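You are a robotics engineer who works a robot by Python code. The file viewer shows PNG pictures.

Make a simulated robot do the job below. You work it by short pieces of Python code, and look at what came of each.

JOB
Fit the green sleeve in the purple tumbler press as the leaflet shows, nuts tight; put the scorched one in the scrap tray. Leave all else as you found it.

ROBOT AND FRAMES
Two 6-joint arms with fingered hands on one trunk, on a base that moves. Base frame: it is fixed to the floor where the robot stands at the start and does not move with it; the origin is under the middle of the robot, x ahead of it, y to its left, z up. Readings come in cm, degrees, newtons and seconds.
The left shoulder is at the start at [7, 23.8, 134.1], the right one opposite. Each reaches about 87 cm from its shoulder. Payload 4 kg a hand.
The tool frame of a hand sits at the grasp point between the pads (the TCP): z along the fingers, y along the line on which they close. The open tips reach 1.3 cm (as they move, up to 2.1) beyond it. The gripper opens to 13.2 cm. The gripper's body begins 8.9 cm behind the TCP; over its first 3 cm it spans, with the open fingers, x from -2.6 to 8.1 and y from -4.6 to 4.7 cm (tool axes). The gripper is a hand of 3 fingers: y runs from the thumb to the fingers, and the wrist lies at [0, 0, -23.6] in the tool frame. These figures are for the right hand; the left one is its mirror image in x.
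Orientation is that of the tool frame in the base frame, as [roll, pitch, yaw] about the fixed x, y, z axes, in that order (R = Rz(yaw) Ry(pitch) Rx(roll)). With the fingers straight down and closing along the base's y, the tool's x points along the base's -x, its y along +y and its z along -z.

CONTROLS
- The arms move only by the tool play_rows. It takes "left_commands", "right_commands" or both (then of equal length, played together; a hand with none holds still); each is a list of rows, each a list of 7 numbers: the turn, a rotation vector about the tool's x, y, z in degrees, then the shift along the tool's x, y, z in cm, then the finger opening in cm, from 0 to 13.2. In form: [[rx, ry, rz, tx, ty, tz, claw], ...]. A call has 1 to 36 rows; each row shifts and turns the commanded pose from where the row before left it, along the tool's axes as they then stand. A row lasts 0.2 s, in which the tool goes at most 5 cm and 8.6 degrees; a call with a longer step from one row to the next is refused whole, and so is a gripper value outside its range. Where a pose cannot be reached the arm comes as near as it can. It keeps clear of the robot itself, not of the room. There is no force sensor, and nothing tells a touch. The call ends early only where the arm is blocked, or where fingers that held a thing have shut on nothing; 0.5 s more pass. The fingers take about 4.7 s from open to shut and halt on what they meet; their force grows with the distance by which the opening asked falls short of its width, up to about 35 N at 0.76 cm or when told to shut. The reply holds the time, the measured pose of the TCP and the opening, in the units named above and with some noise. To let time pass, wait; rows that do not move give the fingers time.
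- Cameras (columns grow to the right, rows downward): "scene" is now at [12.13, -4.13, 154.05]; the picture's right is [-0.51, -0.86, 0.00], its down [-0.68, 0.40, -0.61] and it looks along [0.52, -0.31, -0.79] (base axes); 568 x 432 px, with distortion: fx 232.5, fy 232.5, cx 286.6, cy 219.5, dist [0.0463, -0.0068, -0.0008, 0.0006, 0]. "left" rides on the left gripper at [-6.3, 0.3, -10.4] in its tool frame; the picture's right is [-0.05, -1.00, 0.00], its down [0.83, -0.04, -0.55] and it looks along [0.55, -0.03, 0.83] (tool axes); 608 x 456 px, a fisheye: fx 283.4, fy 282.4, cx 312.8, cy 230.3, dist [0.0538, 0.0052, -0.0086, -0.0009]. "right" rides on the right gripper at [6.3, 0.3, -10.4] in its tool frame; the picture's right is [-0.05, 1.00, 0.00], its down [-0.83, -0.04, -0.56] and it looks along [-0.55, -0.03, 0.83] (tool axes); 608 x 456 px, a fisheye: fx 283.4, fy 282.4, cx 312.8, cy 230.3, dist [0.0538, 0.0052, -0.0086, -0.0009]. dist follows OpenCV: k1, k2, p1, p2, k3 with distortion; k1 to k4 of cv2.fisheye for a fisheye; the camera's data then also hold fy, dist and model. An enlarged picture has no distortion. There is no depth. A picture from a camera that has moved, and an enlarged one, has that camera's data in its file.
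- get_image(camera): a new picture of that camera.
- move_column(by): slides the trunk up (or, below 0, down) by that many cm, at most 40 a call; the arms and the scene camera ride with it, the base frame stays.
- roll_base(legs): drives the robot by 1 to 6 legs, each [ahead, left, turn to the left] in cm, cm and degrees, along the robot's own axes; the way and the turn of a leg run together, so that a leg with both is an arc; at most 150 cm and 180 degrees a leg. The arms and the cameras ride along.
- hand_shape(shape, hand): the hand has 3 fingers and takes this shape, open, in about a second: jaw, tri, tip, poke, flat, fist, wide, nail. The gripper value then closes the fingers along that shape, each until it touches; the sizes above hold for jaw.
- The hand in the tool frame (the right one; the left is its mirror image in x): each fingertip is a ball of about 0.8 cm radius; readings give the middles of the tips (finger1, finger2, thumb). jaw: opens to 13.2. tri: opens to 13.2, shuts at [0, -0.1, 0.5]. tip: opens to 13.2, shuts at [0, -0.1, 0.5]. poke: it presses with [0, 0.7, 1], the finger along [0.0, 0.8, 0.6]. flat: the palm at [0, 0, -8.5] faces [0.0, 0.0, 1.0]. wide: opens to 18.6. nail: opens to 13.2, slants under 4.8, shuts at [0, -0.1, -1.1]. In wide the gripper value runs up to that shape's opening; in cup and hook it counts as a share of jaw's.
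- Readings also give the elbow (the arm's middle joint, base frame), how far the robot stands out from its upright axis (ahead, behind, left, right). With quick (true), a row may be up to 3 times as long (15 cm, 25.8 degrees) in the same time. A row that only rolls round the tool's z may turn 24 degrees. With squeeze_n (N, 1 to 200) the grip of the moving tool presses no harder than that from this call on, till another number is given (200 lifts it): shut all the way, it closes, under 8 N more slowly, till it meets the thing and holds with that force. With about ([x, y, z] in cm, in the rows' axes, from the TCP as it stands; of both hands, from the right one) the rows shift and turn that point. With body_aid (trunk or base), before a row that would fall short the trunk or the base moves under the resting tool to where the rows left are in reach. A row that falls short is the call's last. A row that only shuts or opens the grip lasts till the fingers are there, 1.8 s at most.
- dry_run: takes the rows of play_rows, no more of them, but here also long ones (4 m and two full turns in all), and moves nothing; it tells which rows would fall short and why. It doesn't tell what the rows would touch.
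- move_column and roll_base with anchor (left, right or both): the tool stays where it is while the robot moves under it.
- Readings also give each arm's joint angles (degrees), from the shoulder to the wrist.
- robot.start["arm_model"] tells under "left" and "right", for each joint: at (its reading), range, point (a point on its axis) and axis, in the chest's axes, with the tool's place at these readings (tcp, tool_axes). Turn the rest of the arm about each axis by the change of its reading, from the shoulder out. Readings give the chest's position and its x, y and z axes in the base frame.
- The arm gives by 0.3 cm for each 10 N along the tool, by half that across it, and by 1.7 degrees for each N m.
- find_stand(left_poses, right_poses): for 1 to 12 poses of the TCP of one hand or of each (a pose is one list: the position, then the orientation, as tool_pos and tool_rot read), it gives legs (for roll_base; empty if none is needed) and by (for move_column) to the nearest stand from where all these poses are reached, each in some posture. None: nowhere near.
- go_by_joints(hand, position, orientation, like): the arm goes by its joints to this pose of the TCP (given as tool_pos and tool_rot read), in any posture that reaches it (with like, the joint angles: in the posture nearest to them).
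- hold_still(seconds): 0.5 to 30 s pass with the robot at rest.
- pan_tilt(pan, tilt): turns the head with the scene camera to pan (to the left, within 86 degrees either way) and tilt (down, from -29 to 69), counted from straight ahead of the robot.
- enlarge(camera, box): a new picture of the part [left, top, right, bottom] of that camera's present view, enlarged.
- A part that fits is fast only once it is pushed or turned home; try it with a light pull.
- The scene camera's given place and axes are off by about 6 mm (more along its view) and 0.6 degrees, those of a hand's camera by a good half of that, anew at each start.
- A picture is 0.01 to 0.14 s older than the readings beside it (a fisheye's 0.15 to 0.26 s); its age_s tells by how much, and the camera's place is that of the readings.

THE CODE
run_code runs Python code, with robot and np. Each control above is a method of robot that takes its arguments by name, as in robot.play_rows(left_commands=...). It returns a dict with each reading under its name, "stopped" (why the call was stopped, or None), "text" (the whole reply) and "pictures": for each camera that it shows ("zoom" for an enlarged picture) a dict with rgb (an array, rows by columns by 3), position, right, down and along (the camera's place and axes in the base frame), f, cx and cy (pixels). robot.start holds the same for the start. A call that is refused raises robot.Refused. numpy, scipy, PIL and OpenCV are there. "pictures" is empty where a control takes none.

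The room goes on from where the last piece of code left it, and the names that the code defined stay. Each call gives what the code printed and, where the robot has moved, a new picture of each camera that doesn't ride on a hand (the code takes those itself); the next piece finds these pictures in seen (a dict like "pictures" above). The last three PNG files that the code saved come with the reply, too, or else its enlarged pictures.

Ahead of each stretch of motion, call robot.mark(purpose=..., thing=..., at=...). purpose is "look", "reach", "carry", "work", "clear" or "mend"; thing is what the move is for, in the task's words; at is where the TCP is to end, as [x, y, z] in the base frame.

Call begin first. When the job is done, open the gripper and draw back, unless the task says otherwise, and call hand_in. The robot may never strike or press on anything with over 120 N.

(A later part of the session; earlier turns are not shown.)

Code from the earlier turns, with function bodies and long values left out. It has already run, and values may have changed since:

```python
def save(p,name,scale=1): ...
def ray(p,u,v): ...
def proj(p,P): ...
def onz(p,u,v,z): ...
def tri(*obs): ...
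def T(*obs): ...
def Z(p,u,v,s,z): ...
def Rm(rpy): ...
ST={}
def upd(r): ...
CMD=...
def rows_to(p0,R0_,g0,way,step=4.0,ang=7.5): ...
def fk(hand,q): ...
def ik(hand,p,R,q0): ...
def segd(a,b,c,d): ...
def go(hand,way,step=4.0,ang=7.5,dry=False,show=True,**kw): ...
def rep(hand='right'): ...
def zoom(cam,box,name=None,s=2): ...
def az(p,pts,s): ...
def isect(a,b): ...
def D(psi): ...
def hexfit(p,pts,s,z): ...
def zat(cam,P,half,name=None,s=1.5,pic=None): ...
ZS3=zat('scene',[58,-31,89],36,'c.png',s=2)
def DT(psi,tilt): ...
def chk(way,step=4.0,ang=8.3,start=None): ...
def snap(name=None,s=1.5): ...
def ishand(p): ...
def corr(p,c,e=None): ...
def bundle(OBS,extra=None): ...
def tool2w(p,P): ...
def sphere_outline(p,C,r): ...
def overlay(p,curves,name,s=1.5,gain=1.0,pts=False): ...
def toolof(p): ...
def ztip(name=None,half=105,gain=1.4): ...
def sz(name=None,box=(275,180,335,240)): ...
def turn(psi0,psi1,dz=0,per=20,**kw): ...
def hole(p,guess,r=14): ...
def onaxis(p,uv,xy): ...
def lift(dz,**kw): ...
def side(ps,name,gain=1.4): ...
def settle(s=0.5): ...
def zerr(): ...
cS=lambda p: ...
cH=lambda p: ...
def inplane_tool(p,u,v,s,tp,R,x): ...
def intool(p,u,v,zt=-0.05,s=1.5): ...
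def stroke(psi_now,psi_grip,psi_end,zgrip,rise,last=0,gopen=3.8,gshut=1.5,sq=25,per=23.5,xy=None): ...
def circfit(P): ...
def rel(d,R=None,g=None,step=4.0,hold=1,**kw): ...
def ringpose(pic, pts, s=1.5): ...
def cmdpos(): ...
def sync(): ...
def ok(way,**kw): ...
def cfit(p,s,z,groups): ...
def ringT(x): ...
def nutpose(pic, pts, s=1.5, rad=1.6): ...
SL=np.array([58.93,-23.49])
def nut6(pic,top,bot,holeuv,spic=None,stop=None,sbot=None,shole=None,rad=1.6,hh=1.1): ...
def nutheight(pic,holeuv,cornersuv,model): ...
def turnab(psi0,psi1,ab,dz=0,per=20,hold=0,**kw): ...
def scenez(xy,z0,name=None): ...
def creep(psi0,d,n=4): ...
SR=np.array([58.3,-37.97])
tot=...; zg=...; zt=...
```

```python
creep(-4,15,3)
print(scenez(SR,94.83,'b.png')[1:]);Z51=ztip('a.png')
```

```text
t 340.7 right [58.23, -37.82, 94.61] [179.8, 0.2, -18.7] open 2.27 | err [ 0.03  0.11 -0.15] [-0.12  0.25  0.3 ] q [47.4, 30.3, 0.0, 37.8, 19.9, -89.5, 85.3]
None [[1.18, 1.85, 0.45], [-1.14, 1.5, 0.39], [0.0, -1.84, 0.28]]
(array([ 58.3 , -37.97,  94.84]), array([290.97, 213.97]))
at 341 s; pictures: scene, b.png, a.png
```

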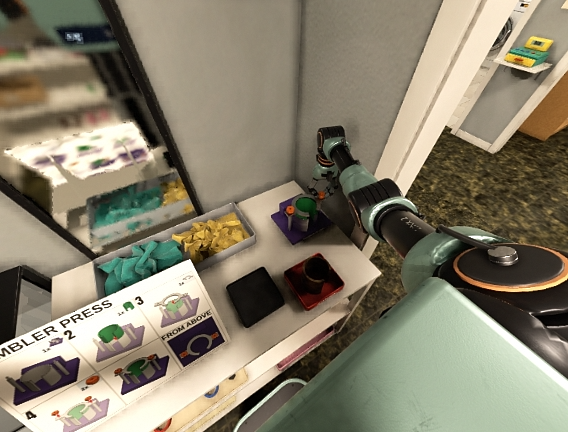

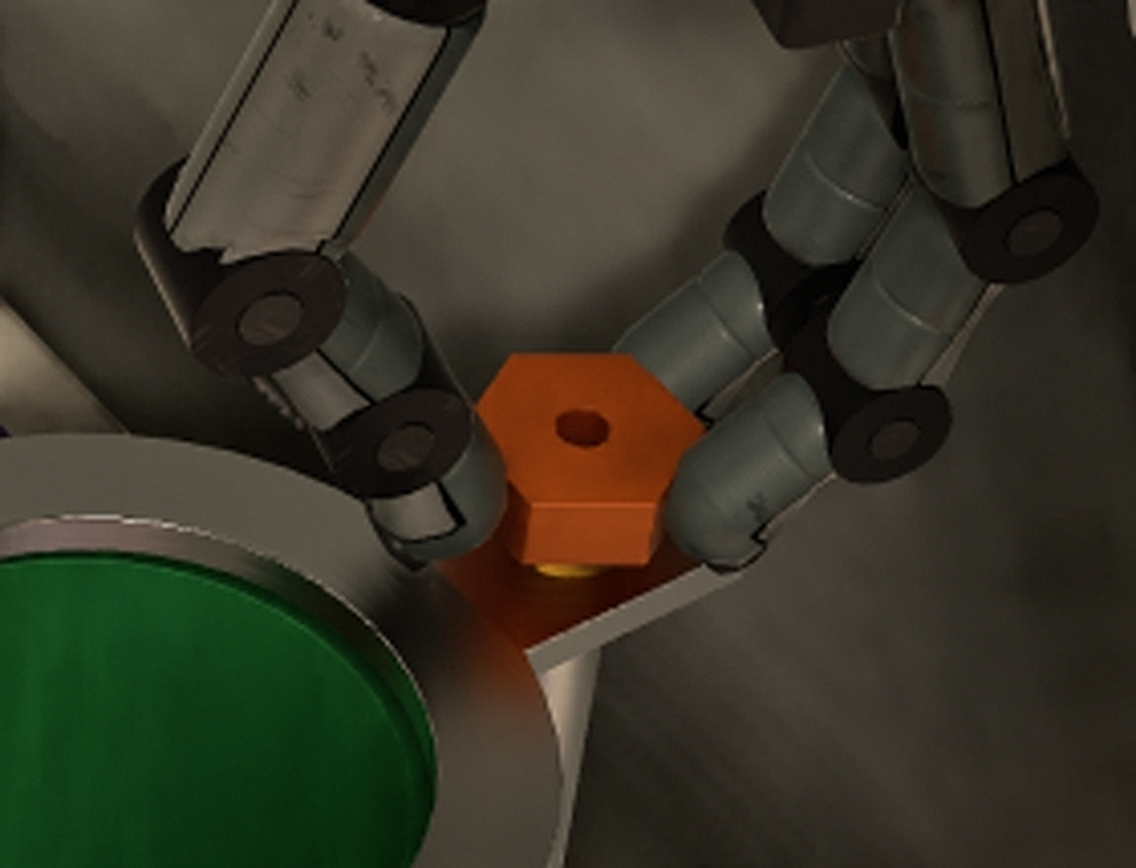

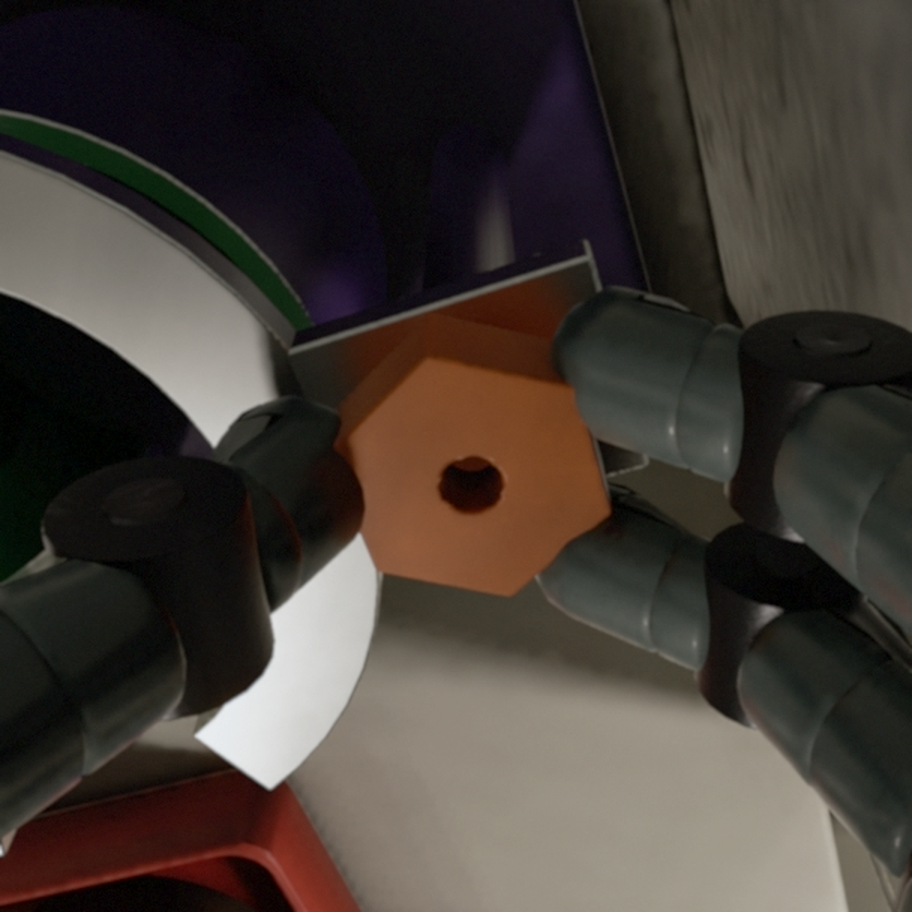

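```python
robot.mark(purpose='clear',thing='right nut',at=[40,-27,104])
go('right',[(CMD['right'][0],None,3.7)])
assert ST['right_opening']>3.35
sync();p=CMD['right'][0].copy()
way=[([p[0],p[1]+.1,97.6],None,None,1.4),([53,-32,101],D(5),3.8,2.5),([40,-27,104],D(50),8,2)]
ok(way);go('right',way,ang=8.3)
settle(0.6)
S_E=sz('a.png');R_E=snap('b.png');zat('scene',[44,-15,84],75,'c.png',s=2)
for s_,g1,g2 in ((ZS3,(186,192),(374,104)),):
    print('start',onaxis(s_,hole(s_,g1,9),SL),onaxis(s_,hole(s_,g2,9),SR))
print('end',scenez(SL,94.76)[1],scenez(SR,94.83)[1])
```

```text
t 342.6 right [58.21, -37.81, 94.66] [-180.0, 0.0, -19.0] open 3.63 | err [ 0.01  0.12 -0.1 ] [ 0. -0. -0.] q [46.9, 30.4, 0.0, 38.7, 20.3, -89.8, 85.8]
sync [-0.02 -0.   -0.06]
t 346.2 right [39.99, -26.79, 103.97] [-179.9, 0.2, 49.8] open 7.9 | err [-0.01  0.21 -0.03] [-0.09  0.21 -0.2 ] q [-0.7, 62.1, 0.0, 115.5, 64.3, -101.0, 63.2]
t 346.8 right [39.98, -26.81, 103.99] [-179.9, 0.1, 49.7] open 7.9 | err [-0.02  0.19 -0.01] [-0.01  0.14 -0.3 ] q [-0.7, 62.2, 0.0, 115.5, 64.3, -101.0, 63.2]
start [ 58.93 -23.49  94.84] [ 58.28 -37.99  94.87]
end [ 58.9  -23.54  94.74] [ 58.39 -37.89  95.03]
at 347 s; pictures: scene, a.png, b.png, c.png
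```

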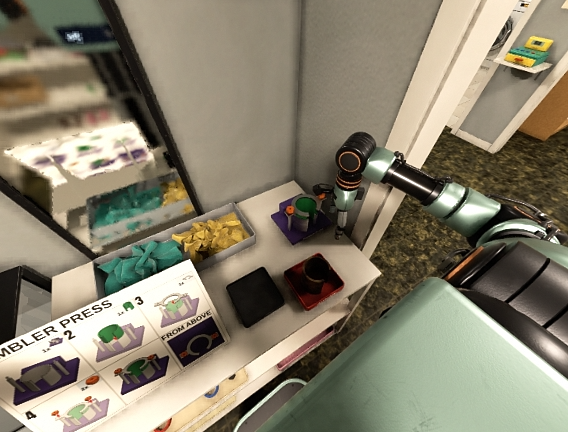

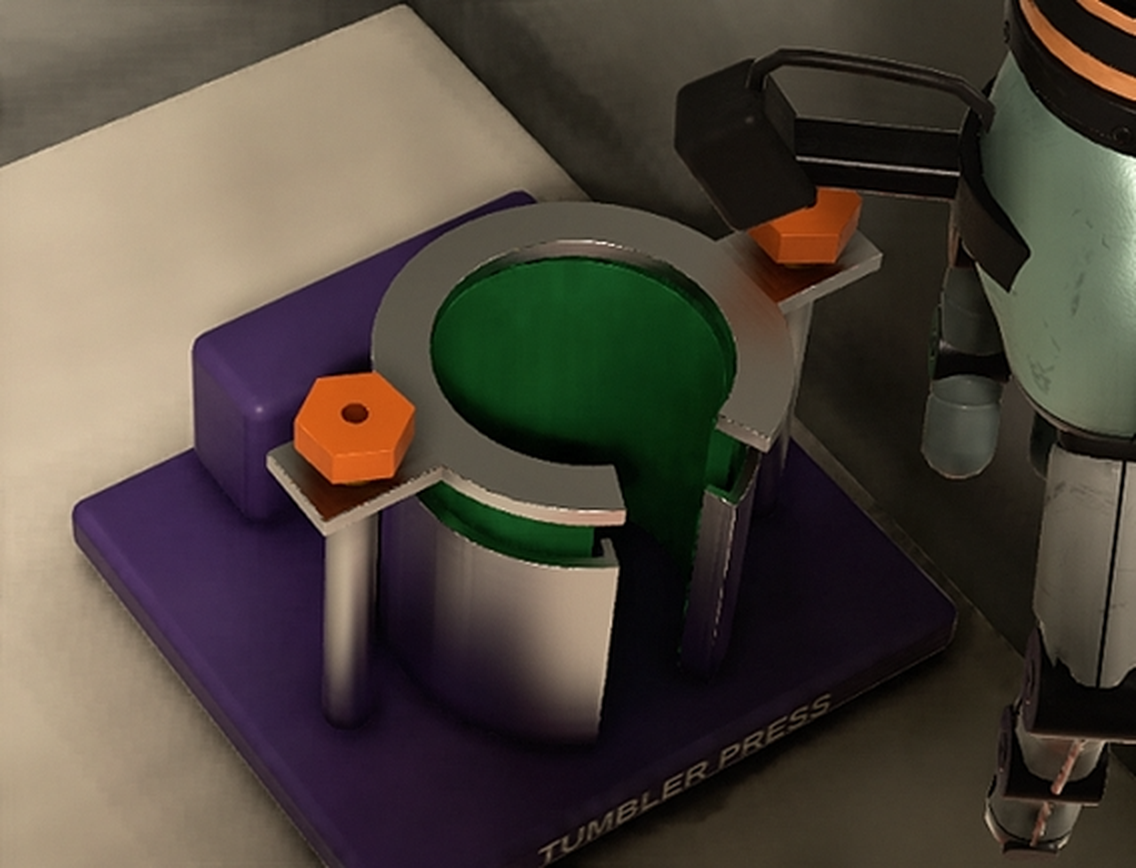

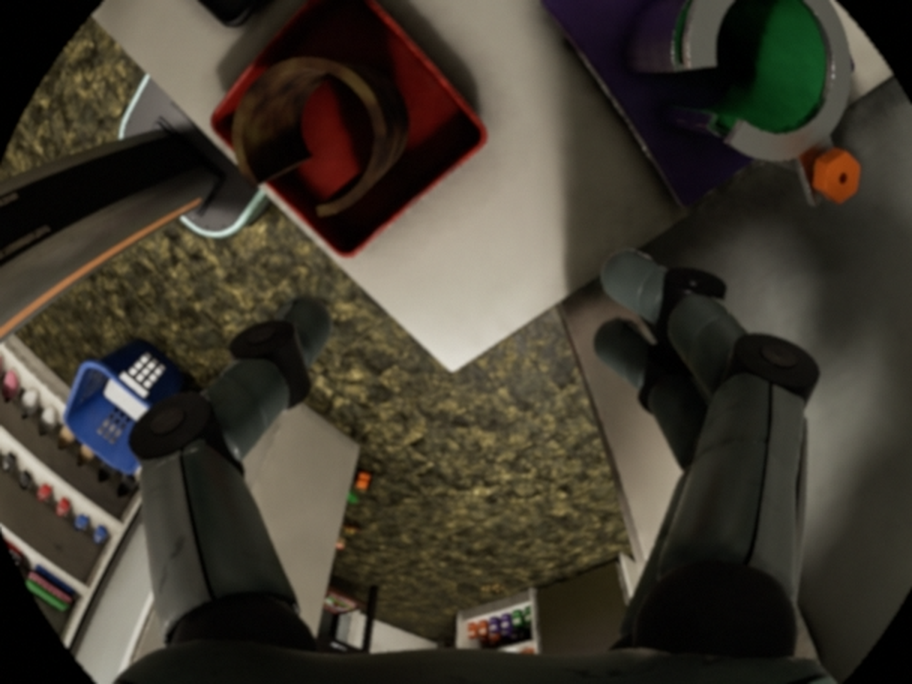

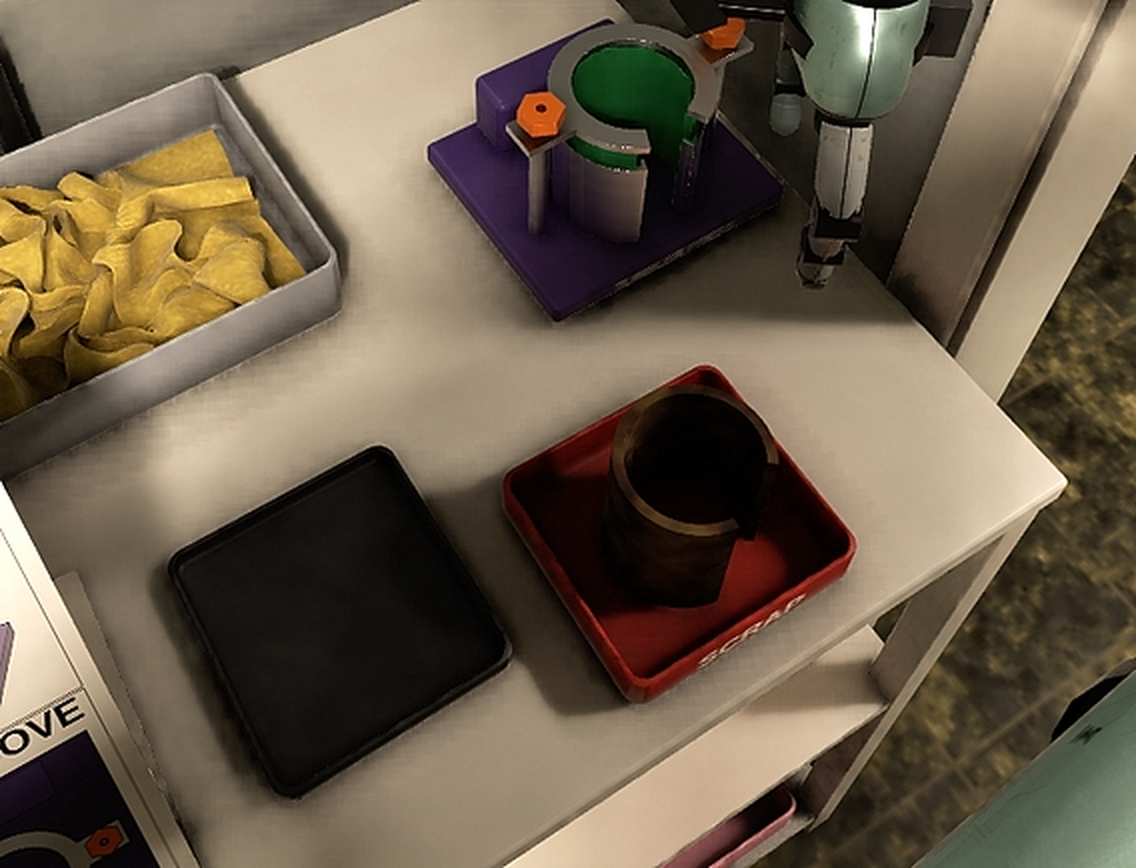

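Request:
hand_in()

```text
Handed in.
```

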